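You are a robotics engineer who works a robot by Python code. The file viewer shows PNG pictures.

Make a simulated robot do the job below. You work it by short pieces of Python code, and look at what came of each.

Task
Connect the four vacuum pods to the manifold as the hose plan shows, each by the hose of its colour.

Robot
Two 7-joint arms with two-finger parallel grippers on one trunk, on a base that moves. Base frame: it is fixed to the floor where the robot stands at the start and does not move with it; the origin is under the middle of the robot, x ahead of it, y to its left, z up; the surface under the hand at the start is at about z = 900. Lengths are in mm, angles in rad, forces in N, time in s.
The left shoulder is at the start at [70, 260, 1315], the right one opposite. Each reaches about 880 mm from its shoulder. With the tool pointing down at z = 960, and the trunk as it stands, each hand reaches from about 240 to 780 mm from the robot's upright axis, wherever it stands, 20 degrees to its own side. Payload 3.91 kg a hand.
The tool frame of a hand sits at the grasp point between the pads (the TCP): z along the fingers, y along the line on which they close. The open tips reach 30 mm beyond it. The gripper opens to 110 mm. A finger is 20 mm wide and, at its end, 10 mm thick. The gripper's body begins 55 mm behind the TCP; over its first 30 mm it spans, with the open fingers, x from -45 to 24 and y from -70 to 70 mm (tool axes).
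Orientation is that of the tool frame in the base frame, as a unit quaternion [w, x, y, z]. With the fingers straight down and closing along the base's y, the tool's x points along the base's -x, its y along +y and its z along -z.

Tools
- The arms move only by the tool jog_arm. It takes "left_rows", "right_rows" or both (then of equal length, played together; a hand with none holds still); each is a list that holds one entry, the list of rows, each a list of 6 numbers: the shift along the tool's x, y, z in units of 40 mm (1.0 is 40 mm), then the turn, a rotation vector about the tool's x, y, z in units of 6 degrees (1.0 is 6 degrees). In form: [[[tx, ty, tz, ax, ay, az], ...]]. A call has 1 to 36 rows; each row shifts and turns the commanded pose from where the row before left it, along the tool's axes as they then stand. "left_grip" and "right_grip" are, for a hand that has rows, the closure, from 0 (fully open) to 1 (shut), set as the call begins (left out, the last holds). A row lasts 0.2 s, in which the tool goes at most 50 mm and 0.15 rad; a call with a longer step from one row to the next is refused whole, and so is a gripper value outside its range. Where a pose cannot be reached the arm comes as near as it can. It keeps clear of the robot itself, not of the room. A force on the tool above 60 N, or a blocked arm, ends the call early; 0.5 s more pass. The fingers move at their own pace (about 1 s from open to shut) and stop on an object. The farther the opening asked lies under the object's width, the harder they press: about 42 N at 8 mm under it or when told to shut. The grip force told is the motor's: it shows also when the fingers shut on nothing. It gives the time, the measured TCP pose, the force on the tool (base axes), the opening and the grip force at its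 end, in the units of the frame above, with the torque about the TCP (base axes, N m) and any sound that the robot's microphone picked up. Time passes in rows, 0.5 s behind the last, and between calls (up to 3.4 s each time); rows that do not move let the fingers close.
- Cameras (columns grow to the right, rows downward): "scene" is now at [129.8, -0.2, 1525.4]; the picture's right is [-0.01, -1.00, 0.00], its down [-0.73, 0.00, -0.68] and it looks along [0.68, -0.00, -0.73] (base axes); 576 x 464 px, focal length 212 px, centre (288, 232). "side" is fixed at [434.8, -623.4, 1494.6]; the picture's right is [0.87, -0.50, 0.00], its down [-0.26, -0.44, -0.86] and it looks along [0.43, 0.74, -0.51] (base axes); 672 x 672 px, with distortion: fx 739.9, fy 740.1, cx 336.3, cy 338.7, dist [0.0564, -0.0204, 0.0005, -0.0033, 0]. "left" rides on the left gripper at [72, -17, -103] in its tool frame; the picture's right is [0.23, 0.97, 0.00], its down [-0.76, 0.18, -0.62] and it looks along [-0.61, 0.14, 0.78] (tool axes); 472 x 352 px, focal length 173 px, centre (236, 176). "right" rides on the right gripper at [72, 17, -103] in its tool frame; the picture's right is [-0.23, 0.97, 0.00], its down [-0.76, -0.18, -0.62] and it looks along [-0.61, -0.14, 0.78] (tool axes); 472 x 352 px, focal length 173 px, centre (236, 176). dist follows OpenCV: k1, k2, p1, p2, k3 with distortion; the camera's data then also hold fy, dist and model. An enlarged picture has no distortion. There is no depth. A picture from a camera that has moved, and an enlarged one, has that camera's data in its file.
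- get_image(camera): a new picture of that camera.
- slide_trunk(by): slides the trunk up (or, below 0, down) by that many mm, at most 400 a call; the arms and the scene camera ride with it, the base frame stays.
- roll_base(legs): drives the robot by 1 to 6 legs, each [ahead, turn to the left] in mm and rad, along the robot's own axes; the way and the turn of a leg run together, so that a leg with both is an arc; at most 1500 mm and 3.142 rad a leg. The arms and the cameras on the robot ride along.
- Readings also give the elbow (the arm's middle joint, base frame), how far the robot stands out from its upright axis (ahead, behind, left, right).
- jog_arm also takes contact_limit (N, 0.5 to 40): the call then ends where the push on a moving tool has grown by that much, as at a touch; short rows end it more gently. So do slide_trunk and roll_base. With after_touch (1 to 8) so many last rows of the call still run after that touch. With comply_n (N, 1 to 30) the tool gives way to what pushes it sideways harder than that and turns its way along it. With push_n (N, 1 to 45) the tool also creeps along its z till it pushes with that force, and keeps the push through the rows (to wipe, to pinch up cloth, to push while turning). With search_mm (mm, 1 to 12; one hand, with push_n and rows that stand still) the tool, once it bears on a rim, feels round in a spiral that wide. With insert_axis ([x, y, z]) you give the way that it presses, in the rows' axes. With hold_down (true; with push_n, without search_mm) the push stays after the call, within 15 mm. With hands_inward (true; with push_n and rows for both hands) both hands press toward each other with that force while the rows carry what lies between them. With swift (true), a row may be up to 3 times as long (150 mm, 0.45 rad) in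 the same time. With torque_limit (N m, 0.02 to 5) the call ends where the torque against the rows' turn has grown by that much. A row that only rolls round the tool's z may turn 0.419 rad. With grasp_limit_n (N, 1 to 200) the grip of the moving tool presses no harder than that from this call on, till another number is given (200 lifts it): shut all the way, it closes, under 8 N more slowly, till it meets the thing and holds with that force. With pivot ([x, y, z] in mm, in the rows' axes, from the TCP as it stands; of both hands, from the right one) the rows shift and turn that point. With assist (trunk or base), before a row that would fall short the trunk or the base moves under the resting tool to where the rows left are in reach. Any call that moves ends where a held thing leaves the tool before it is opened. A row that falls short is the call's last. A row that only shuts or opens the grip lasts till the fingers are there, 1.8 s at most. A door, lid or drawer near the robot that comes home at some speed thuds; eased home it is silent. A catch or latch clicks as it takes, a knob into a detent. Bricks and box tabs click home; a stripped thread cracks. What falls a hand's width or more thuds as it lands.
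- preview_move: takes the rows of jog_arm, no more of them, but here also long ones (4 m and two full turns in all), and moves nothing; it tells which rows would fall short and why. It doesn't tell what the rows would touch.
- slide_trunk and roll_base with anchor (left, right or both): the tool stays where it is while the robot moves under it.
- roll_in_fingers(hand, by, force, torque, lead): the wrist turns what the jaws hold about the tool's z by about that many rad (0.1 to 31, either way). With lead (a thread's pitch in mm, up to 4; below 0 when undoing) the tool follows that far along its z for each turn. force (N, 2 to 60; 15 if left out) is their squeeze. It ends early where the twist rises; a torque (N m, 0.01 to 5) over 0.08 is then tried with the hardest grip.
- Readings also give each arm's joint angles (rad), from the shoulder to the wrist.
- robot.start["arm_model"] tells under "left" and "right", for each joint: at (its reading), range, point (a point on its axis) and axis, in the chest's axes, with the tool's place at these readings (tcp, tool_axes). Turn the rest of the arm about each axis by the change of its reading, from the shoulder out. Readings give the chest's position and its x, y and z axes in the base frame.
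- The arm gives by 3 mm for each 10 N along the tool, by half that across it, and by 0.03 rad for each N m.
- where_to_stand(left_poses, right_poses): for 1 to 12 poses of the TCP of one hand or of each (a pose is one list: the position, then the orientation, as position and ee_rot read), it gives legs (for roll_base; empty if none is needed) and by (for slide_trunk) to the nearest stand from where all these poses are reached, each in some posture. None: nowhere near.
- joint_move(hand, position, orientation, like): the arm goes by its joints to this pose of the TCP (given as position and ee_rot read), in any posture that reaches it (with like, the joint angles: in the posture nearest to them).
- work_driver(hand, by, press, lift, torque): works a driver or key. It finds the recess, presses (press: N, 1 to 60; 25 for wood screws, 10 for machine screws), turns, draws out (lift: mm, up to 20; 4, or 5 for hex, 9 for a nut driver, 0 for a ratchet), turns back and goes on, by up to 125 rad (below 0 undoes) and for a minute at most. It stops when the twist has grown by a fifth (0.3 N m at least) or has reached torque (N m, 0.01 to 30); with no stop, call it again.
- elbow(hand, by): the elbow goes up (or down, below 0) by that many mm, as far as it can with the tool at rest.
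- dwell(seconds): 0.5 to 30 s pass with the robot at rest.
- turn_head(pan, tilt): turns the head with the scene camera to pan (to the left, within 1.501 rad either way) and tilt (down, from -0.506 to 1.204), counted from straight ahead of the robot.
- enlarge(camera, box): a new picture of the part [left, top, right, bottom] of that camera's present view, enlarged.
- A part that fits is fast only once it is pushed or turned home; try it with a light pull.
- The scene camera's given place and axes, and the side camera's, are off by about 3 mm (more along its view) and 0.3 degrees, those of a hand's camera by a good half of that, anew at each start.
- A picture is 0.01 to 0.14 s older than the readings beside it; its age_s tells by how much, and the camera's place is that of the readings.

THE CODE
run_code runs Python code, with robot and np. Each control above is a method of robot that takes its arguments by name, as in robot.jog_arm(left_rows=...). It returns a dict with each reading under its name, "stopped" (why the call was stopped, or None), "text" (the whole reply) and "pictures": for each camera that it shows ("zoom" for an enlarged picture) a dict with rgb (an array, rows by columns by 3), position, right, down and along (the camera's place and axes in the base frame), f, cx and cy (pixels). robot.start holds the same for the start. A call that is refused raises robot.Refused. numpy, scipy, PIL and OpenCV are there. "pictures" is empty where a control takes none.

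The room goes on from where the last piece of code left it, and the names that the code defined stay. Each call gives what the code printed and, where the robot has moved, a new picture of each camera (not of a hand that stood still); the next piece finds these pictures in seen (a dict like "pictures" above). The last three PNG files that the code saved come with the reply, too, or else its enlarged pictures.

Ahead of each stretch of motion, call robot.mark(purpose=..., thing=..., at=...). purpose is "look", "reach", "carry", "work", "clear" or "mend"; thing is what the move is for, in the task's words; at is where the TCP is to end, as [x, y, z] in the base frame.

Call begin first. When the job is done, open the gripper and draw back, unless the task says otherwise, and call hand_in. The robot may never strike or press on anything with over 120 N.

Request:
begin()

```text
The code runs in /workdir/runs/start0.
time_s: 0.0
left_position: [446.1, 472.0, 1259.3]
left_ee_rot: [0.0, -0.001, 1.0, 0.0]
left_ft_force: [0.2, 0.4, 0.2]
left_moment: [0.0, -0.01, 0.0]
left_grip_width: 110.1
left_grasp_force: 0.0
left_joint angles: [-0.37, 2.395, 0.309, 1.847, -1.134, 0.665, 2.29]
left_elbow: [199.9, 507.9, 1568.7]
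right_position: [523.0, -77.9, 1193.4]
right_ee_rot: [0.0, 0.0, 1.0, 0.0]
right_ft_force: [0.1, 0.0, 0.9]
right_moment: [0.01, 0.0, 0.02]
right_grip_width: 109.9
right_grasp_force: 0.1
right_joint angles: [2.37, -0.002, -2.419, 1.724, -0.634, 0.681, -3.011]
right_elbow: [349.5, -238.7, 1568.4]
trunk travel left (down, up): [-825.0, 115.0]
robot x, y, heading: [1.9, -0.2, 0.001]
stands out: [569.0, 284.0, 592.0, 329.0]
chest position: [-0.2, -0.3, 1314.5]
chest axes: [[1.0, 0.0, -0.0002], [0.0, 1.0, -0.0002], [0.0002, 0.0002, 1.0]]
head pan, tilt: [-0.005, 0.822]
at 0 s; pictures: scene, right, left, side
```

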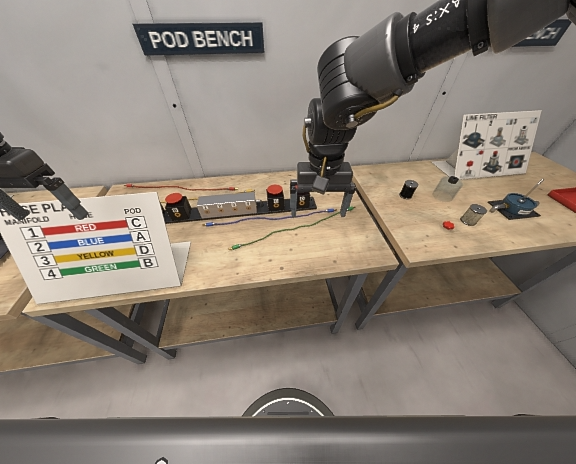

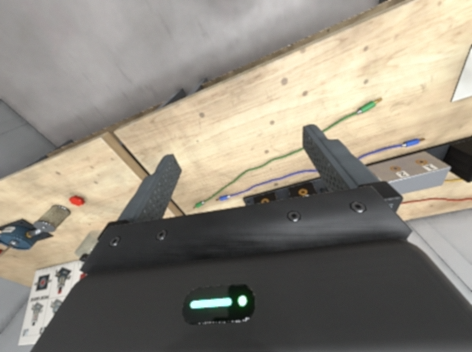

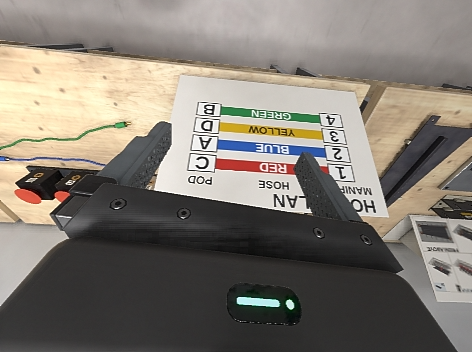

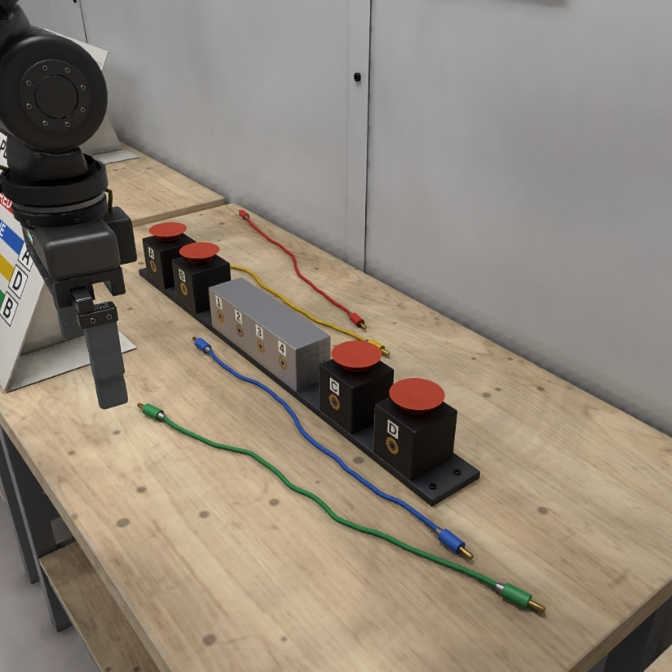

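```python
print(robot.start.keys())
for k,v in robot.start['pictures'].items():
    print(k,{a:b for a,b in v.items() if a!='rgb'})
print(robot.start['arm_model'])
r=robot.enlarge(camera='scene',box=[0,170,192,320]); 
r=robot.enlarge(camera='scene',box=[100,160,250,270]); 
r=robot.enlarge(camera='scene',box=[220,160,370,270]); 
```

```text
dict_keys(['stopped', 'text', 'time_s', 'left_position', 'left_ee_rot', 'left_ft_force', 'left_moment', 'left_grip_width', 'left_grasp_force', 'left_joint angles', 'left_elbow', 'right_position', 'right_ee_rot', 'right_ft_force', 'right_moment', 'right_grip_width', 'right_grasp_force', 'right_joint angles', 'right_elbow', 'trunk travel left (down, up)', 'robot x, y, heading', 'stands out', 'chest position', 'chest axes', 'head pan, tilt', 'pictures', 'arm_model'])
scene {'position': array([ 1.2980e+02, -2.0000e-01,  1.5254e+03]), 'right': array([-5.7e-03, -1.0e+00,  2.0e-04]), 'down': array([-0.7331,  0.0041, -0.6801]), 'along': array([ 0.6801, -0.004 , -0.7331]), 'f': 212.0, 'cx': 288.0, 'cy': 232.0, 'age_s': 0.02}
right {'position': array([ 450. ,  -59.2, 1297.5]), 'right': array([2.275e-01, 9.738e-01, 3.000e-04]), 'down': array([ 0.761 , -0.178 ,  0.6239]), 'along': array([ 0.6076, -0.1418, -0.7815]), 'f': 172.8, 'cx': 236.0, 'cy': 176.0, 'age_s': 0.039}
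left {'position': array([ 375. ,  455.2, 1362.8]), 'right': array([-2.286e-01,  9.735e-01,  8.000e-04]), 'down': array([0.7622, 0.1785, 0.6223]), 'along': array([ 0.6057,  0.1429, -0.7828]), 'f': 172.8, 'cx': 236.0, 'cy': 176.0, 'age_s': 0.026}
side {'position': array([ 434.8, -623.4, 1494.6]), 'right': array([ 0.8661, -0.4999,  0.    ]), 'down': array([-0.2552, -0.4422, -0.8599]), 'along': array([ 0.4298,  0.7447, -0.5105]), 'f': 739.9, 'cx': 336.3, 'cy': 338.7, 'fy': 740.1, 'dist': array([ 0.0564, -0.0204,  0.0005, -0.0033,  0.    ]), 'model': 'radial', 'age_s': 0.033}
{'left': {'at': [-0.36984, 2.39512, 0.30892, 1.84708, -1.13411, 0.66497, 2.28917], 'range': [[-1.15192, 2.96706], [-0.40143, 2.56563], [-2.56563, 2.56563], [0.03491, 2.51327], [-1.46608, 1.46608], [-2.00713, 2.00713], [-3.00197, 3.00197]], 'point': [[69.8, 187.6, 0.1], [69.8, 259.9, 0.1], [99.9, 337.0, 77.8], [200.0, 509.9, 254.5], [414.3, 435.5, 196.4], [445.8, 471.5, 135.4], [445.8, 471.5, 80.4]], 'axis': [[0.0, -1.0, -0.0002], [0.9325, 0.0001, -0.3612], [-0.2652, -0.679, -0.6846], [0.0498, 0.6994, -0.713], [-0.5178, -0.5924, -0.6173], [-0.7529, 0.6581, 0.0], [-0.0002, -0.0002, 1.0]], 'slides': [False, False, False, False, False, False, False], 'tcp': [445.8, 471.6, -54.6], 'tool_axes': [[-1.0, 0.0, -0.0002], [0.0, 1.0, 0.0002], [0.0002, 0.0002, -1.0]]}, 'right': {'at': [2.37103, -0.00157, -2.41955, 1.72386, -0.63338, 0.68068, -3.00999], 'range': [[-1.15192, 2.96706], [-0.40143, 2.56563], [-2.56563, 2.56563], [0.03491, 2.51327], [-1.46608, 1.46608], [-2.00713, 2.00713], [-3.00197, 3.00197]], 'point': [[69.8, -188.0, 0.1], [69.8, -260.4, 0.0], [148.9, -260.2, 81.5], [350.0, -239.3, 255.4], [472.6, -84.6, 129.5], [521.0, -78.2, 69.2], [521.0, -78.2, 14.2]], 'axis': [[0.0, -1.0, -0.0002], [0.7176, 0.0001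, -0.6964], [0.6964, 0.0015, 0.7176], [-0.4752, 0.7503, 0.4596], [0.7703, 0.1023, 0.6294], [-0.1314, 0.9913, -0.0004], [0.0002, -0.0003, -1.0]], 'slides': [False, False, False, False, False, False, False], 'tcp': [521.0, -78.2, -120.8], 'tool_axes': [[-1.0, -0.0001, -0.0002], [-0.0001, 1.0, -0.0003], [0.0002, -0.0003, -1.0]]}}
at 0 s; pictures: 002_zoom.png, 003_zoom.png, 004_zoom.png
```

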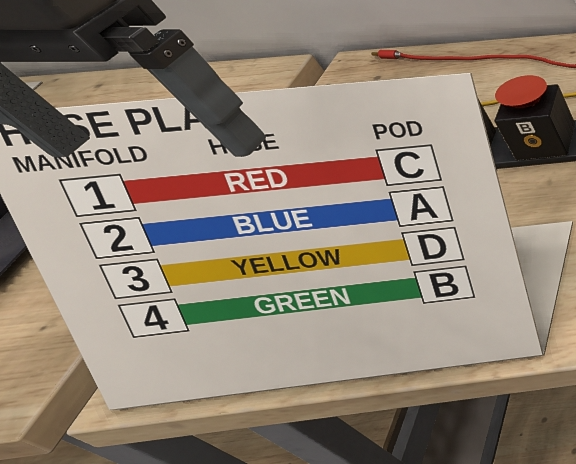

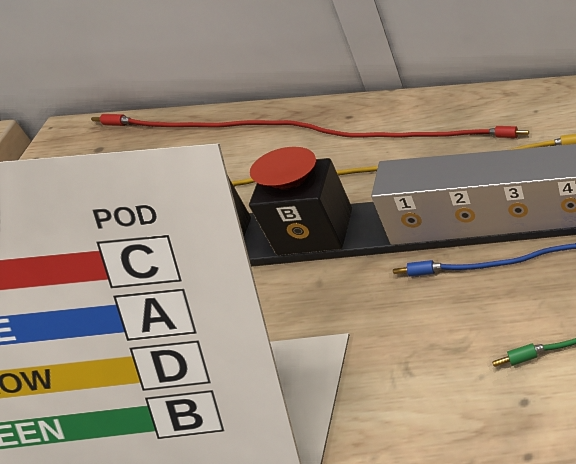

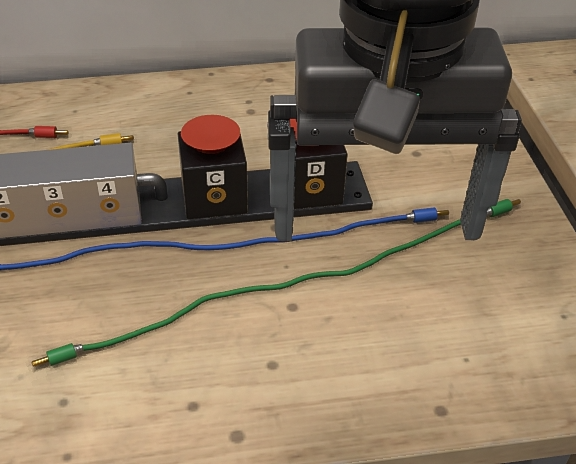

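```python
r=robot.enlarge(camera='side',box=[120,190,300,370]); 
print({a:b for a,b in r['pictures']['zoom'].items() if a!='rgb'}, r['pictures']['zoom']['rgb'].shape)
r=robot.enlarge(camera='side',box=[280,290,480,490]); 
r=robot.enlarge(camera='side',box=[420,500,560,640]); 
```

```text
{'position': array([ 434.8, -623.4, 1494.6]), 'right': array([ 0.8661, -0.4999,  0.    ]), 'down': array([-0.2552, -0.4422, -0.8599]), 'along': array([ 0.4298,  0.7447, -0.5105]), 'f': 2769.2, 'cx': 805.2, 'cy': 554.9, 'age_s': 0.033} (672, 672, 3)
at 0 s; pictures: 005_zoom.png, 006_zoom.png, 007_zoom.png
```

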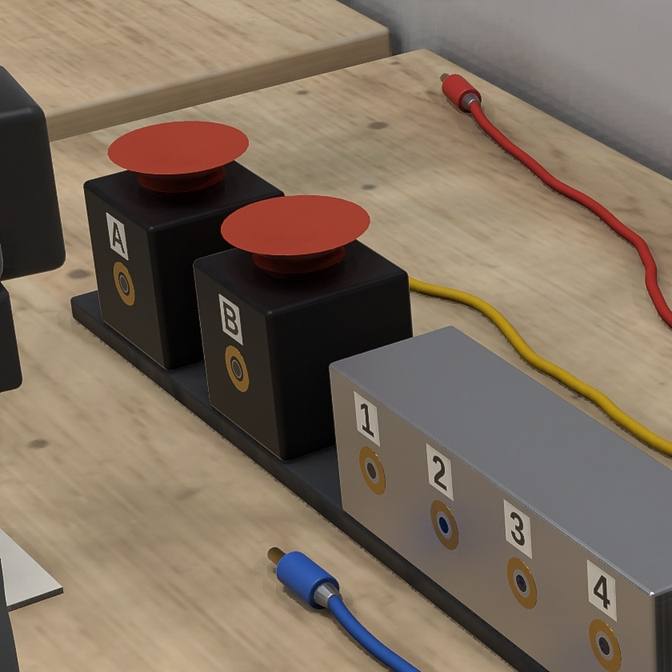

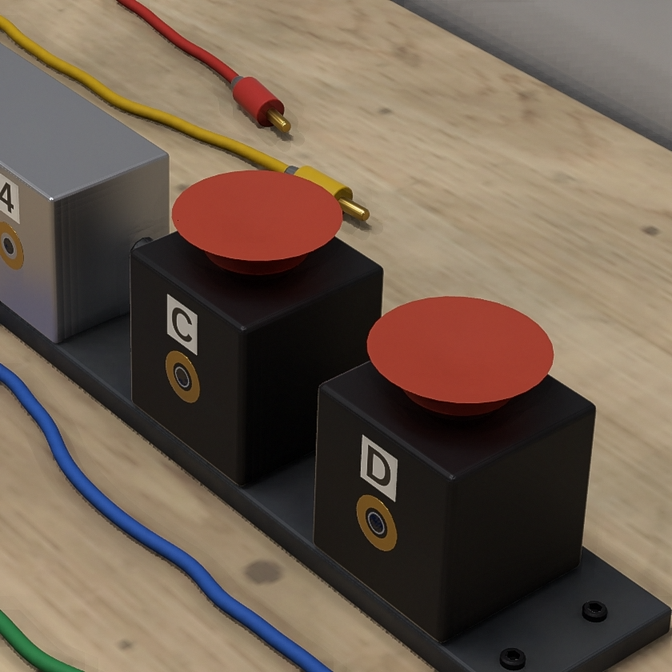

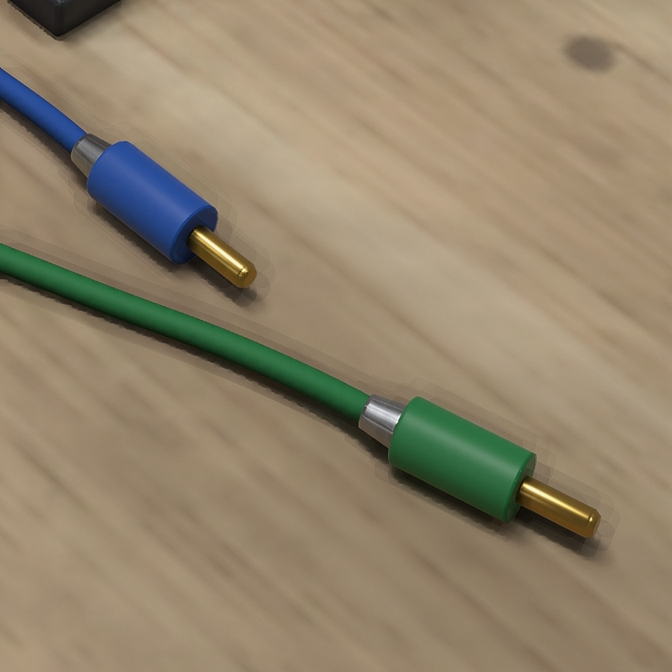

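```python
import cv2, json
from PIL import Image, ImageDraw
from scipy.spatial.transform import Rotation as Rot
np.set_printoptions(precision=2,suppress=True,linewidth=150)
def ray(c,u,v):
    if 'dist' in c and c.get('dist') is not None:
        K=np.array([[c['f'],0,c['cx']],[0,c.get('fy',c['f']),c['cy']],[0,0,1]])
        x,y=cv2.undistortPoints(np.array([[[u,v]]],float),K,np.array(c['dist'],float))[0,0]
    else:
        x=(u-c['cx'])/c['f']; y=(v-c['cy'])/c['f']
    d=np.array(c['right'])*x+np.array(c['down'])*y+np.array(c['along'])
    return np.array(c['position'],float), d/np.linalg.norm(d)
def proj(c,P):
    P=np.array(P,float)-c['position']
    z=P@c['along']; x=P@c['right']/z; y=P@c['down']/z
    if 'dist' in c and c.get('dist') is not None:
        k1,k2,p1,p2,k3=c['dist']; r2=x*x+y*y; s=1+k1*r2+k2*r2*r2+k3*r2**3
        x,y=x*s+2*p1*x*y+p2*(r2+2*x*x), y*s+p1*(r2+2*y*y)+2*p2*x*y
    return np.array([c['cx']+c['f']*x,c['cy']+c.get('fy',c['f'])*y])
def tri(*rays):
    A=np.zeros((3,3));b=np.zeros(3)
    for o,d in rays:
        M=np.eye(3)-np.outer(d,d);A+=M;b+=M@o
    P=np.linalg.solve(A,b)
    return P,[float(np.linalg.norm(np.cross(P-o,d))) for o,d in rays]
def onz(c,u,v,z):
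    o,d=ray(c,u,v); return o+d*(z-o[2])/d[2]
def zoom(cam,box):
    return robot.enlarge(camera=cam,box=[int(round(b)) for b in box])['pictures']['zoom']
def zoom_at(cam,P,half,pics=None):
    c=robot.get_image(camera=cam)['pictures'][cam] if pics is None else pics[cam]
    u,v=proj(c,P); H,W=c['rgb'].shape[:2]
    hw=half; hh=half*H/W
    u=min(max(u,hw),W-hw); v=min(max(v,hh),H-hh)
    return zoom(cam,[u-hw,v-hh,u+hw,v+hh])
def save(name,*imgs,scale=1):
    h=max(i.shape[0] for i in imgs)
    im=np.hstack([np.pad(i,((0,h-i.shape[0]),(0,0),(0,0))) for i in imgs])
    if scale!=1: im=cv2.resize(im,None,fx=scale,fy=scale,interpolation=cv2.INTER_CUBIC)
    Image.fromarray(im.astype(np.uint8)).save(name)
S0=robot.start['pictures']
Z={}
Z['sc1']=zoom('scene',[160,175,256,252])
Z['sc2']=zoom('scene',[232,170,328,247])
Z['sd1']=zoom('side',[140,240,252,352])
Z['sd2']=zoom('side',[205,280,317,392])
Z['sd3']=zoom('side',[305,360,417,472])
save('a.png',Z['sc1']['rgb'],Z['sc2']['rgb'])
save('b.png',Z['sd1']['rgb'],Z['sd2']['rgb'])
save('c.png',Z['sd3']['rgb'])
```

```text
at 0 s; pictures: a.png, b.png, c.png
```

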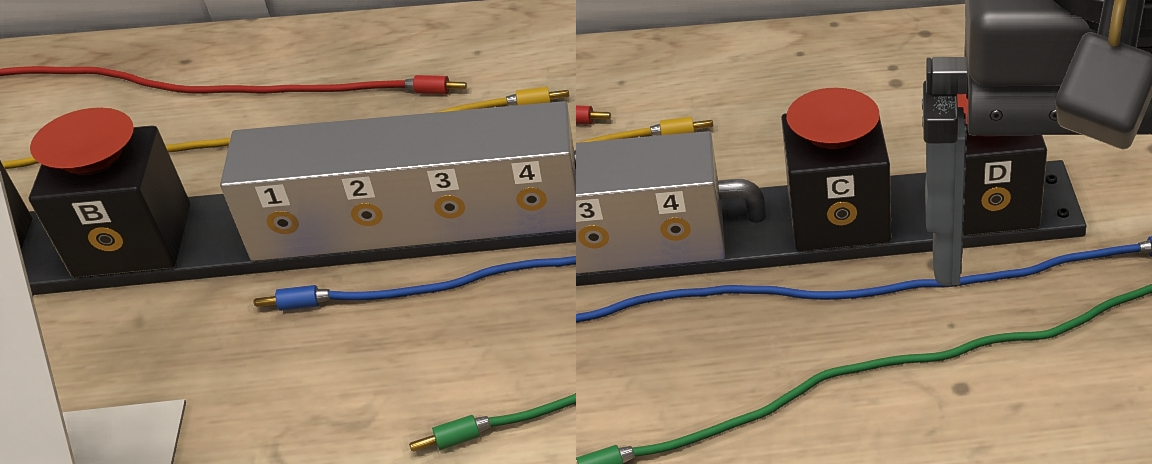

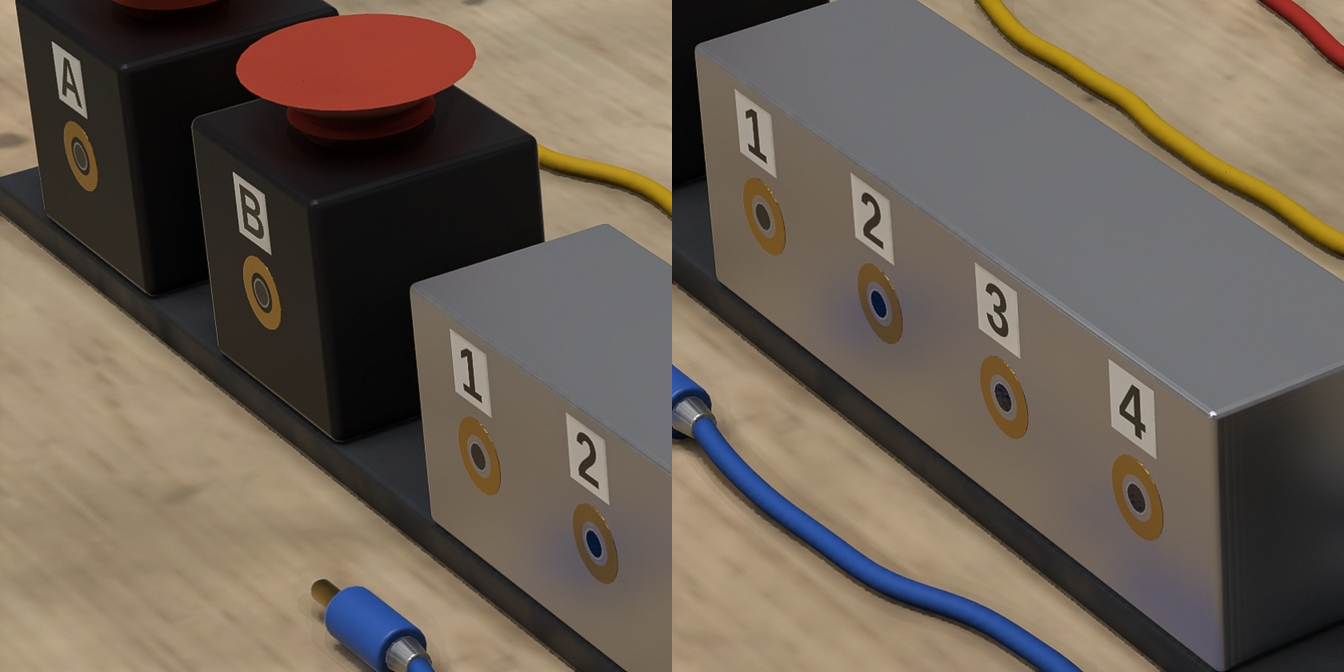

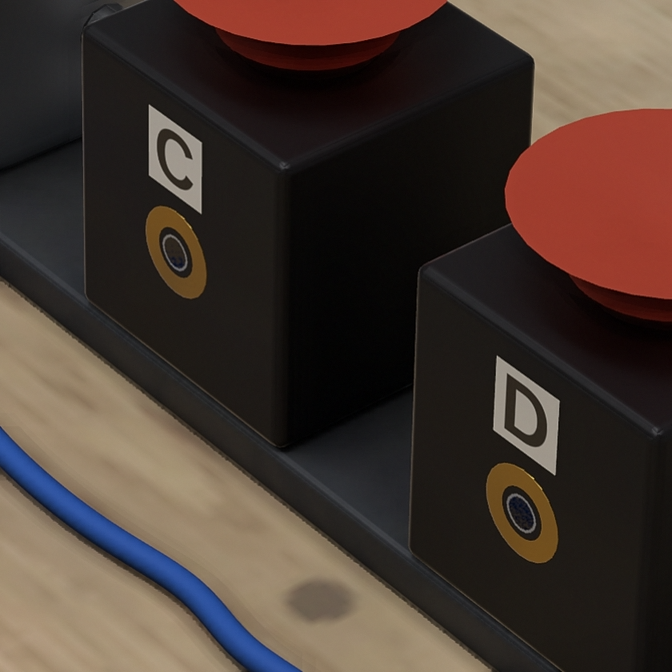

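```python
obs={'B':(('sc1',105.5,239),('sd1',262,292.5)),
'1':(('sc1',282,222.5),('sd2',764.5-672,216)),
'2':(('sc1',366.5,214.5),('sd2',880-672,303)),
'3':(('sc1',449.5,206.5),('sd2',1004-672,396)),
'4':(('sc1',531,199),('sd2',1137.5-672,497)),
'C':(('sc2',842-576,213.5),('sd3',176,252)),
'D':(('sc2',996-576,199),('sd3',521.5,512.5))}
PORT={}
for k,o in obs.items():
    P,e=tri(*[ray(Z[a],u,v) for a,u,v in o]); PORT[k]=P; print(k,P,e)
# corners
for n,o in {'manTL':(('sc1',222,183),('sd2',696-672,48)),'manTR':(('sc2',716-576,177),('sd2',1214-672,414)),
 'blueLtip':(('sc1',254,302),('sd1',319,587))}.items():
    print(n,tri(*[ray(Z[a],u,v) for a,u,v in o]))
Z['sc3']=zoom('scene',[280,175,376,252])
Z['sc4']=zoom('scene',[196,200,292,277])
Z['sc5']=zoom('scene',[100,160,196,237])
Z['sd4']=zoom('side',[110,320,222,432])
Z['sd5']=zoom('side',[435,515,547+4,627+4])
Z['sd6']=zoom('side',[300,270,412,382])
Z['sd7']=zoom('side',[190,180,302,292])
save('a.png',Z['sc3']['rgb'],Z['sc4']['rgb'],Z['sc5']['rgb'])
save('b.png',Z['sd4']['rgb'],Z['sd5']['rgb'])
save('c.png',Z['sd6']['rgb'],Z['sd7']['rgb'])
```

```text
B [761.68 439.22 947.41] [1.3240240921050057, 1.3240240921050535]
1 [778.55 325.79 946.42] [1.4197966901348593, 1.4197966901350043]
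2 [786.21 270.01 946.54] [1.4697888029273296, 1.4697888029273602]
3 [794.09 214.61 946.52] [1.5538543219721688, 1.55385432197187]
4 [802.23 159.62 945.91] [1.6499013284567914, 1.6499013284568225]
C [818.27  44.43 945.69] [1.7642385436477384, 1.7642385436477896]
D [833.67 -64.54 945.44] [1.9020250992663377, 1.9020250992664287]
manTL (array([774.53, 353.35, 983.94]), [1.9874483980528137, 1.9874483980527446])
manTR (array([806.88, 126.81, 985.79]), [3.0349705266624007, 3.034970526662204])
blueLtip (array([738.87, 344.93, 909.62]), [1.6157195038495697, 1.6157195038495569])
at 0 s; pictures: a.png, b.png, c.png
```

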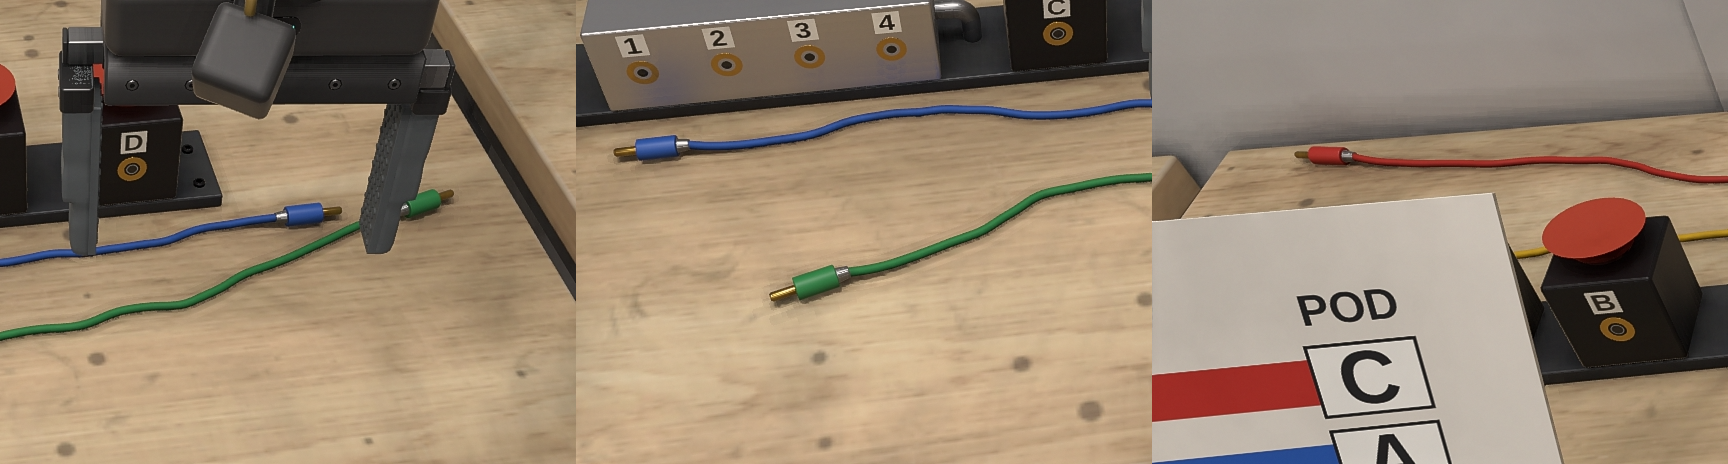

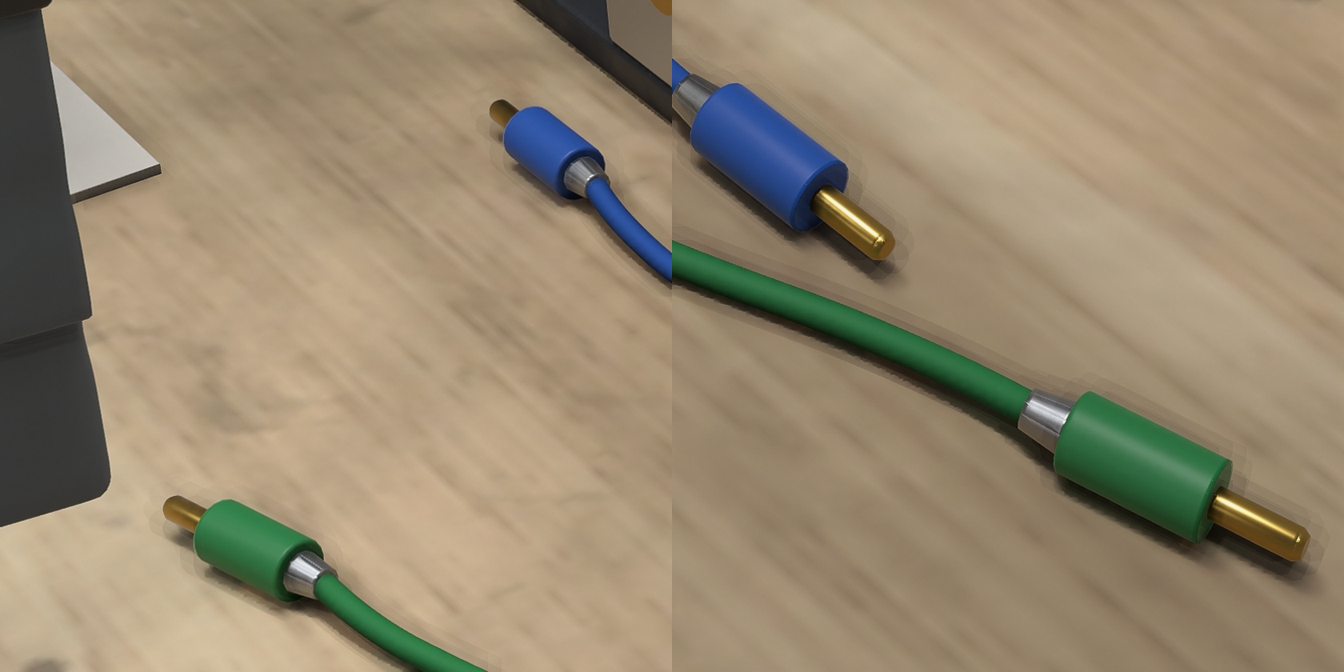

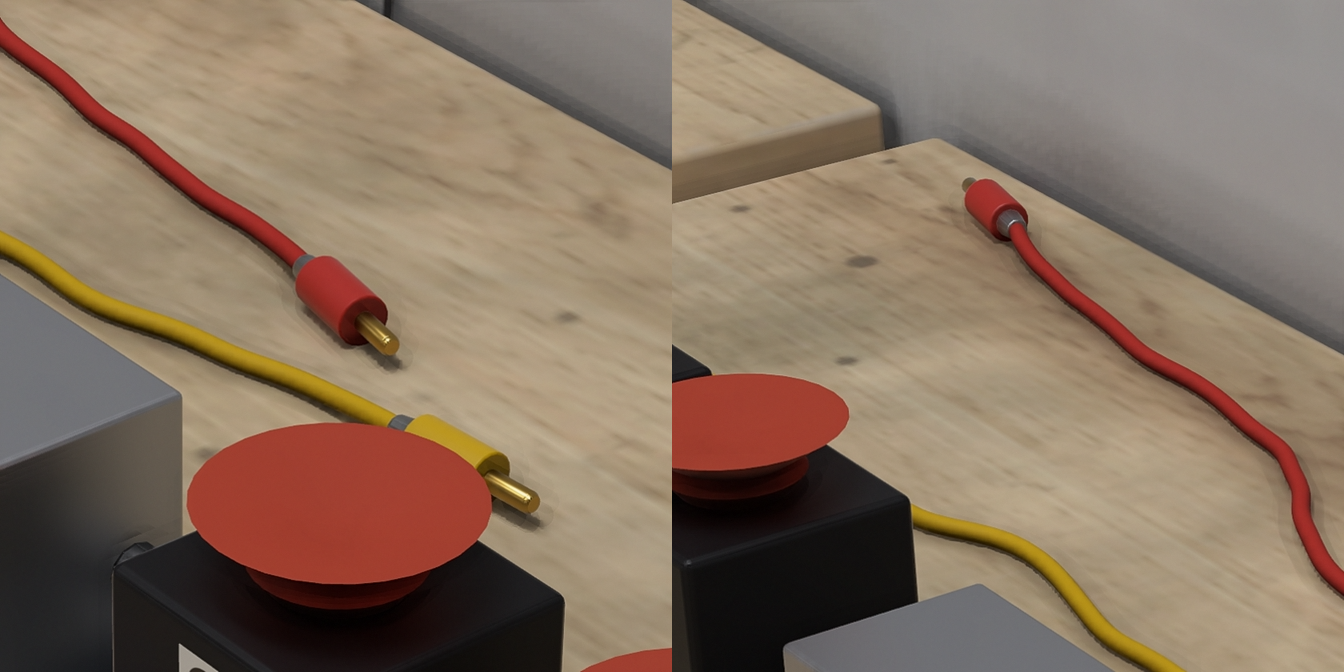

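```python
pl={'blueL':((('sc4',615-576,153),('sd4',497,109)),(('sc4',689-576,146),('sd4',596,185))),
'greenL':((('sc4',770-576,297),('sd4',170,507)),(('sc4',849-576,272),('sd4',324,584))),
'blueR':((('sc3',342,211),('sd5',884-672,247)),(('sc3',276,217),('sd5',682-672,86))),
'greenR':((('sc3',454,192),('sd5',1301-672,545)),(('sc3',402,211),('sd5',1025-672,407))),
'redR':((('sc1',467,86),('sd6',391,346)),(('sc1',405,85),('sd6',301,264))),
'yelR':((('sc1',569,93),('sd6',532,503)),(('sc1',507,100),('sd6',394,423))),
'redL':((('sc5',1295-1152,154),('sd7',968-672,184)),(('sc5',1353-1152,157),('sd7',1016-672,229)))}
PL={}
for k,(a,b) in pl.items():
    T,e=tri(*[ray(Z[c],u,v) for c,u,v in a]); B,e2=tri(*[ray(Z[c],u,v) for c,u,v in b])
    PL[k]=(T,B); d=T-B
    print(k,T,B,np.round([e[0],e2[0]],1),'len',round(np.linalg.norm(d),1),'yaw',round(np.degrees(np.arctan2(d[1],d[0])),1))
for n,(u,v) in {'tableFR':(398,267),'tableFL':(27,312),'tableBL':(112,185),'signBL':(36,303),'signBR':(181,285),'signback':(191,241),'tabBR':(354,170)}.items():
    print(n,onz(S0['scene'],u,v,900))
print(tri(ray(S0['scene'],191,241.5),ray(S0['side'],135.5,347.5)))
print(tri(ray(S0['scene'],181,285),ray(S0['side'],4,391)))
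print('sign TR',tri(ray(S0['scene'],157,194),ray(S0['side'],0,0))[1])
o,d=ray(Z['sd1'],81,156)
n=np.array([0.99,0.141,0]); 
Ps=np.array([PORT[k] for k in 'B1234CD']); pf=np.polyfit(Ps[:,1],Ps[:,0],1); print(pf,np.degrees(np.arctan(pf[0])))
n=np.array([1,-pf[0],0]);n/=np.linalg.norm(n)
print(Ps@n)
t=((Ps@n).mean()-o@n)/(d@n); PORT['A']=o+t*d; print(PORT['A'])
lat=np.array([-n[1],n[0],0])
for k in 'AB1234CD': print(k,PORT[k]@lat)
# sleeve dims
c=Z['sd5']; dist=np.dot(PL['greenR'][0]-c['position'],c['along']); print('mm/px',dist/c['f'])
print(robot.where_to_stand.__doc__)
```

```text
blueL [738.38 344.24 909.42] [746.17 296.16 908.94] [1.4 0.8] len 48.7 yaw 99.2
greenL [613.11 215.7  909.21] [633.3  170.39 909.03] [2.  1.6] len 49.6 yaw 114.0
blueR [ 830.52 -219.68  908.4 ] [ 822.54 -170.33  909.46] [1.6 1.9] len 50.0 yaw -80.8
greenR [ 848.98 -305.65  909.7 ] [ 826.45 -262.15  911.69] [2.2 1.7] len 49.0 yaw -62.6
redR [986.06 238.97 909.15] [988.61 289.88 908.78] [1.1 0.9] len 51.0 yaw -92.9
yelR [975.53 155.02 909.05] [964.93 203.43 910.34] [1.5 1.4] len 49.6 yaw -77.6
redL [1018.46  808.91  910.18] [1015.43  760.07  909.66] [1.  0.6] len 48.9 yaw 86.4
tableFR [ 541.25 -386.56  900.  ]
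tableFL [389.11 775.99 900.  ]
tableBL [1039.58  885.88  900.  ]
signBL [416.99 771.57 900.  ]
signBR [475.8  347.21 900.  ]
signback [664.53 372.15 900.  ]
tabBR [1175.05 -370.8   900.  ]
(array([654.55, 366.43, 906.5 ]), [1.5390296858691626, 1.5390296858693475])
(array([466.82, 339.5 , 909.91]), [3.2964310553999936, 3.2964310554001353])
sign TR [77.63348246957484, 77.63348246957469]
[ -0.14 824.67] -8.11196083838825
[816.04 816.73 816.45 816.43 816.72 816.35 816.23]
[746.3  549.86 945.62]
A 439.04926885807066
B 327.3415466158706
1 212.66649446746015
2 156.36887469157875
3 100.40832520290553
4 44.82508213211154
C -71.48099754907062
D -181.5276967880145
mm/px 0.16573318827637137
None
at 0 s; pictures: none, as the robot has not moved
```

```python
a=zoom('scene',[100,260,400,464]); b=zoom('left',[0,60,236,236]); c=zoom('right',[236,60,472,236])
save('a.png',a['rgb']);save('b.png',b['rgb'],c['rgb'])
save('c.png',S0['scene']['rgb'],scale=2)
```

```text
at 0 s; pictures: a.png, b.png, c.png
```

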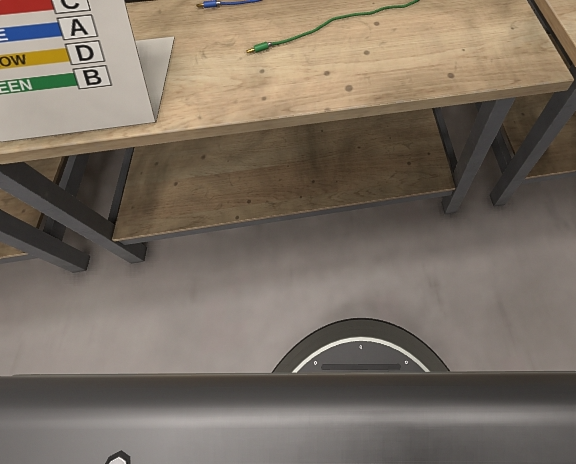

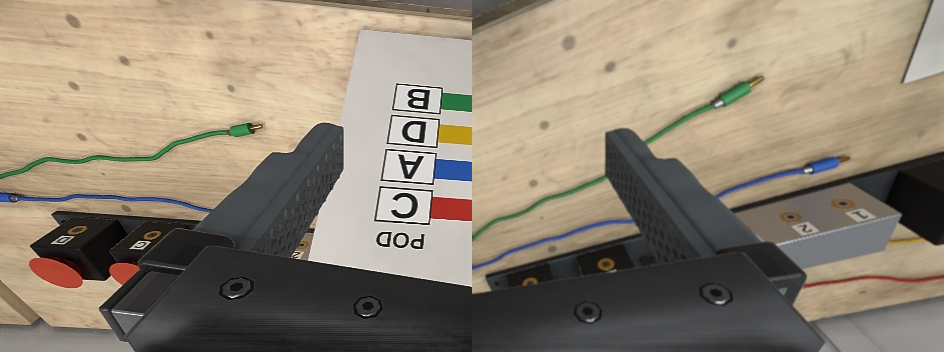

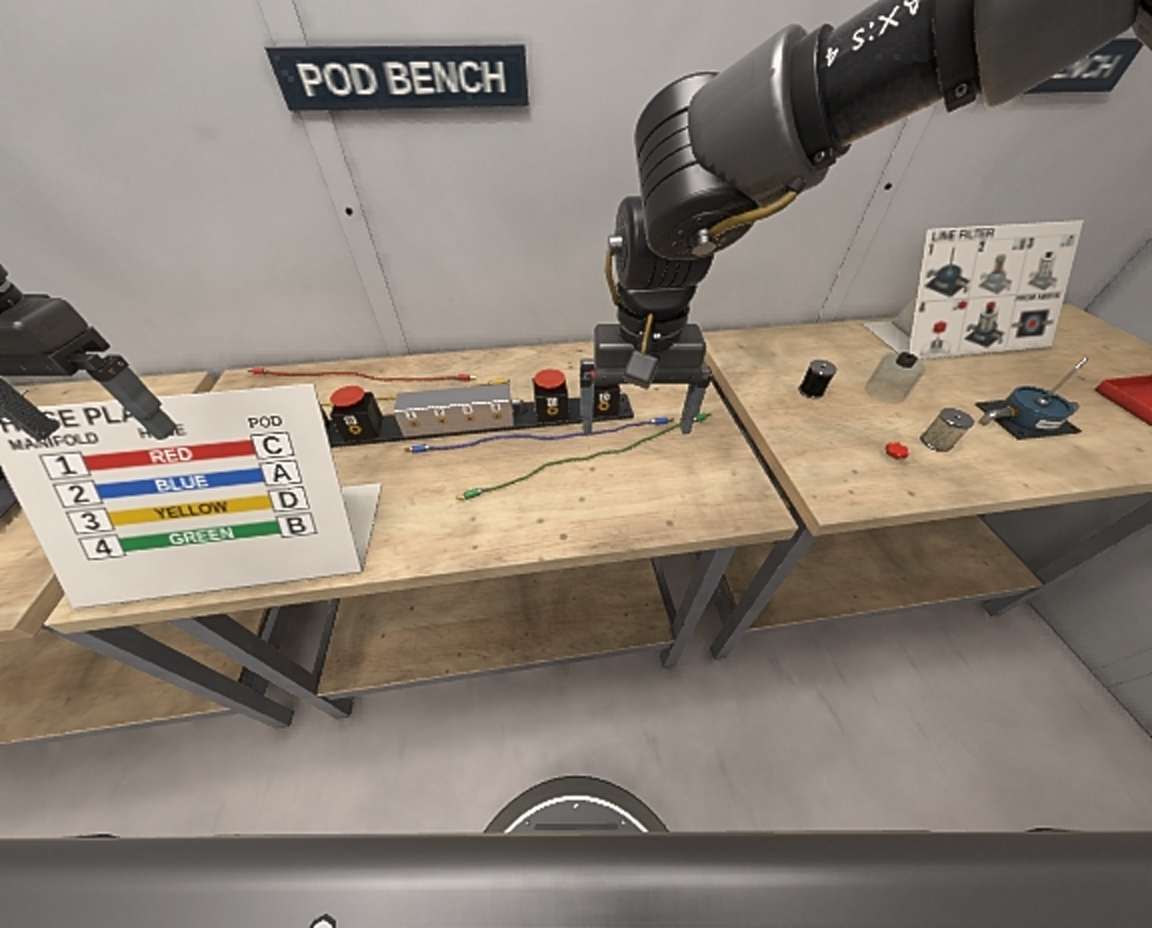

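```python
N=n.copy(); L=lat.copy(); UP=np.array([0,0,1.]); TH=np.arctan2(N[1],N[0])
def W(a,l,z): return N*a+L*l+UP*z
def Bn(P): P=np.array(P,float); return np.array([P@N,P@L,P[2]])
def onl(c,u,v,l):
    o,d=ray(c,u,v); return o+d*(l-o@L)/(d@L)
def ona(c,u,v,a):
    o,d=ray(c,u,v); return o+d*(a-o@N)/(d@N)
for k,(T,B) in PL.items(): print(k,Bn(T),Bn(B))
print('sign TR',Bn(onl(S0['scene'],157,194,270)))
Z['g1']=zoom('side',[0,170,240,410]); Z['g2']=zoom('side',[0,0,170,170]); Z['g3']=zoom('scene',[420,105,548,208])
save('a.png',Z['g1']['rgb'],Z['g2']['rgb']); save('b.png',Z['g3']['rgb'])
print('yellow',[Bn(onz(Z['sd7'],u-672,v,903)) for u,v in [(913,515),(1010,545),(1100,625)]])
print('plate', Bn(onz(S0['side'],433,497,910)),Bn(onz(S0['side'],479,473,910)),Bn(onz(S0['side'],139,270,910)))
print('cupC',Bn(tri(ray(Z['sc2'],833-576,115),ray(Z['sd6'],340,503))[0]),'cupB',Bn(tri(ray(Z['sc1'],82,139),ray(Z['sd1'],356,62))[0]))
print('man back', Bn(onz(Z['sd1'],607,225,985)),Bn(onz(Z['sd1'],412,287,985)),Bn(ona(Z['sd1'],412,287,816.4)),Bn(ona(Z['sd2'],1214-672,414,816.4)))
AM=robot.start['arm_model']
def fk(h,q):
    m=AM[h]; R=np.eye(3); t=np.zeros(3); pts=[]
    for i in range(7):
        p=np.array(m['point'][i]); ax=np.array(m['axis'][i]); ax=ax/np.linalg.norm(ax)
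        pts.append(R@p+t)
        Ri=Rot.from_rotvec(ax*(q[i]-m['at'][i])).as_matrix()
        t=t+R@(p-Ri@p); R=R@Ri
    return R@np.array(m['tcp'])+t, R@np.array(m['tool_axes']).T, np.array(pts)
print(fk('right',robot.start['right_joint angles'])[0])
```

```text
blueL [779.57 236.61 909.42] [780.5  187.91 908.94]
greenL [637.41 127.03 909.21] [651.01  79.32 909.03]
blueR [ 791.21 -334.67  908.4 ] [ 790.27 -284.69  909.46]
greenR [ 797.36 -422.39  909.7 ] [ 781.19 -376.14  911.69]
redR [1009.91   97.44  909.15] [1019.63  147.48  908.78]
yelR [987.65  15.82 909.05] [983.98  65.23 910.34]
redL [1122.42  657.1   910.18] [1112.52  609.18  909.66]
sign TR [ 652.32  270.   1166.95]
yellow [array([966.14, 437.97, 903.  ]), array([978.35, 400.86, 903.  ]), array([969.94, 337.53, 903.  ])]
plate [ 819.43 -248.53  910.  ] [ 891.12 -252.78  910.  ] [818.82 510.85 910.  ]
cupC [ 851.9   -71.47 1003.96] cupB [ 851.2   328.1  1005.03]
man back [871.27 235.59 985.  ] [813.36 235.53 985.  ] [816.4  241.44 981.7 ] [816.4   13.4  981.77]
[ 520.66  -78.04 -121.28]
at 0 s; pictures: a.png, b.png
```

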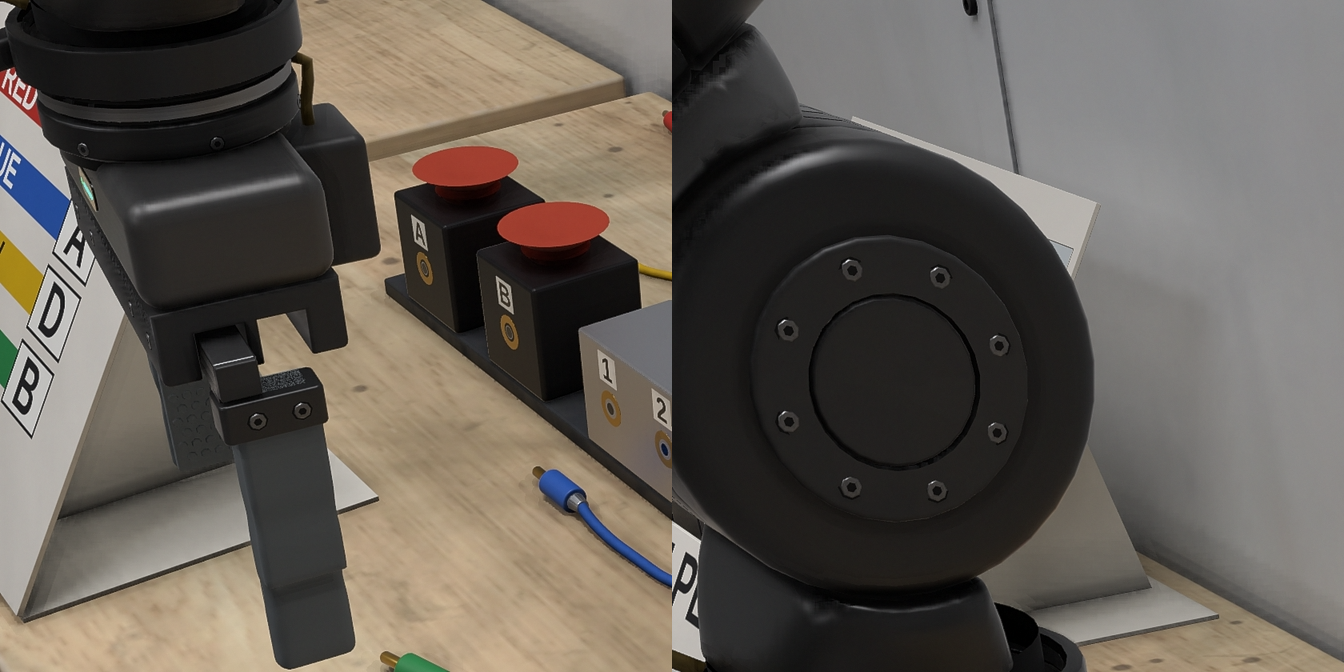

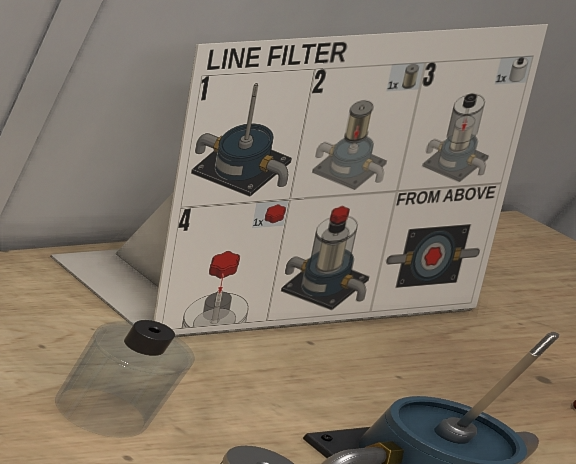

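```python
print('gusset',Bn(onz(Z['g1'],58,518,906)),Bn(onz(Z['g1'],160,490,906)), 'plate',Bn(onz(Z['g1'],378,497,906)),Bn(onz(Z['g1'],22,618,903)))
from scipy.optimize import least_squares
def Rz(a): return Rot.from_rotvec([0,0,a]).as_matrix()
R0=np.array([[-1,0,0],[0,1,0],[0,0,-1.]])
def toolR(yaw_deg,roll=0,pitch=0):
    # yaw: bench-frame heading of tool -x (plug's pointing direction); roll about tool x; pitch about tool y
    return Rz(TH+np.radians(yaw_deg))@R0@Rot.from_euler('XY',[roll,pitch],degrees=True).as_matrix()
def quat(R):
    x,y,z,w=Rot.from_matrix(R).as_quat(); return [float(w),float(x),float(y),float(z)]
def q2R(q): return Rot.from_quat([q[1],q[2],q[3],q[0]]).as_matrix()
def ik_all(h,P,R,stand,ntry=40,seed=0):
    a,l,th,z=stand; C=W(a,l,z); Rc=Rz(TH+np.radians(th))
    p=Rc.T@(P-C); Rt=Rc.T@R; rg=np.array(AM[h]['range']); rng=np.random.default_rng(seed); out=[]
    def f(q):
        t,Rr,_=fk(h,q); return np.r_[(t-p)/200,Rot.from_matrix(Rt.T@Rr).as_rotvec()]
    for i in range(ntry):
        q0=rg[:,0]+(rg[:,1]-rg[:,0])*rng.uniform(.05,.95,7)
        s=least_squares(f,q0,bounds=(rg[:,0],rg[:,1]),max_nfev=60)
        if s.cost<1e-6:
            pts=fk(h,s.x)[2]; out.append((s.x,np.array([Bn(Rc@x+C) for x in pts])))
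    return out
st=(225,80,0,1315)
import time
t0=time.time()
for name,h,P,R in [('blueL near','left',W(780,205,932),toolR(91)),('A near','left',W(785,439,970),toolR(0)),('blueL far','left',W(780,205,932),toolR(-89)),('A far','left',W(785,439,970),toolR(180)),('blueR','right',W(790,-302,932),toolR(-89)),('2','right',W(785,156,970),toolR(0)),('D','right',W(785,-181,970),toolR(0))]:
    o=ik_all(h,P,R,st,20); print(name,len(o))
    o.sort(key=lambda s:s[1][3][2])
    for q,pts in o[::max(1,len(o)//7)]: print('   ',q,'elbow',pts[3].round())
print(time.time()-t0)
```

```text
gusset [555.26 353.43 906.  ] [608.69 348.24 906.  ] plate [699.21 267.92 906.  ] [511.05 274.63 903.  ]
blueL near 6
    [ 1.34  0.25 -1.56  1.32 -1.47 -0.21 -2.07] elbow [ 659.  402. 1228.]
    [ 1.34  0.25 -1.57  1.32 -1.46 -0.2  -2.06] elbow [ 659.  402. 1229.]
    [ 1.34  0.25 -1.57  1.32 -1.46 -0.2  -2.06] elbow [ 660.  402. 1230.]
    [ 1.38  0.25 -1.65  1.34 -1.41 -0.15 -2.04] elbow [ 662.  402. 1241.]
    [ 1.44  0.24 -1.77  1.36 -1.32 -0.08 -2.  ] elbow [ 666.  400. 1259.]
    [ 1.53  0.21 -1.96  1.4  -1.17  0.03 -1.92] elbow [ 670.  392. 1289.]
A near 6
    [ 1.44 -0.34  1.61  1.42  1.47 -0.11 -2.65] elbow [ 659.  245. 1265.]
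    [ 1.4   0.73 -1.55  1.42 -1.46 -0.11  2.25] elbow [ 593.  569. 1265.]
    [ 1.44  0.73 -1.61  1.43 -1.42 -0.08  2.27] elbow [ 595.  569. 1274.]
    [ 1.47 -0.33  1.68  1.43  1.42 -0.08 -2.67] elbow [ 660.  245. 1274.]
    [ 1.44  0.73 -1.63  1.43 -1.42 -0.07  2.27] elbow [ 595.  569. 1275.]
    [ 1.88  0.54 -2.57  1.57 -0.74  0.27  2.58] elbow [ 620.  520. 1392.]
blueL far 4
    [ 1.34  0.25 -1.56  1.32 -1.46 -0.21  1.08] elbow [ 659.  402. 1228.]
    [ 1.38  0.24 -1.65  1.34 -1.4  -0.15  1.11] elbow [ 662.  402. 1242.]
    [ 1.38  0.24 -1.66  1.34 -1.4  -0.15  1.11] elbow [ 662.  402. 1243.]
    [ 1.63  0.17 -2.16  1.44 -1.    0.13  1.31] elbow [ 673.  378. 1319.]
A far 8
    [ 1.44 -0.33  1.61  1.42  1.47 -0.11  0.49] elbow [ 659.  245. 1265.]
    [ 1.4   0.73 -1.55  1.42 -1.46 -0.11 -0.89] elbow [ 593.  569. 1265.]
    [ 1.41  0.73 -1.56  1.42 -1.46 -0.1  -0.89] elbow [ 594.  569. 1267.]
    [ 1.45 -0.33  1.63  1.42  1.45 -0.1   0.49] elbow [ 659.  245. 1268.]
    [ 1.42  0.73 -1.58  1.42 -1.44 -0.09 -0.88] elbow [ 594.  569. 1269.]
    [ 1.44  0.73 -1.62  1.43 -1.42 -0.08 -0.87] elbow [ 595.  569. 1274.]
    [ 1.47  0.73 -1.68  1.44 -1.39 -0.05 -0.86] elbow [ 596.  569. 1281.]
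    [ 1.82 -0.17  2.41  1.56  0.78  0.26  0.19] elbow [ 665.  296. 1387.]
blueR 7
    [ 1.34 -0.26  1.56  1.28  1.46 -0.2  -1.03] elbow [ 659. -112. 1230.]
    [ 1.35 -0.26  1.59  1.29  1.44 -0.18 -1.03] elbow [ 659. -112. 1234.]
    [ 1.29  0.73 -1.46  1.29 -1.44 -0.18 -2.62] elbow [ 586. -410. 1234.]
    [ 1.29  0.73 -1.47  1.29 -1.43 -0.17 -2.62] elbow [ 587. -410. 1235.]
    [ 1.3   0.73 -1.48  1.29 -1.43 -0.17 -2.62] elbow [ 587. -410. 1236.]
    [ 1.49  0.72 -1.88  1.36 -1.21  0.01 -2.51] elbow [ 597. -407. 1281.]
    [ 1.66 -0.16  2.25  1.43  0.92  0.18 -1.31] elbow [ 672. -143. 1331.]
2 2
    [ 1.43 -0.35 -1.61  0.62 -1.47 -0.08  2.54] elbow [ 636.  -22. 1264.]
    [ 1.43 -0.35 -1.62  0.62 -1.46 -0.08  2.54] elbow [ 636.  -22. 1265.]
D 6
    [ 1.45  0.55 -1.65  1.48 -1.43 -0.09  2.5 ] elbow [ 631. -352. 1273.]
    [ 1.47  0.55 -1.67  1.49 -1.41 -0.07  2.51] elbow [ 631. -352. 1277.]
    [ 1.55  0.54 -1.84  1.52 -1.29  0.    2.55] elbow [ 635. -349. 1301.]
    [ 1.74  0.47 -2.21  1.57 -1.01  0.15  2.67] elbow [ 642. -328. 1355.]
    [ 1.83 -0.39  2.42  1.6   0.82  0.22 -2.76] elbow [ 646.  -54. 1384.]
    [ 1.88 -0.33  2.56  1.62  0.68  0.26 -2.82] elbow [ 648.  -73. 1402.]
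32.264023303985596
at 0 s; pictures: none, as the robot has not moved
```

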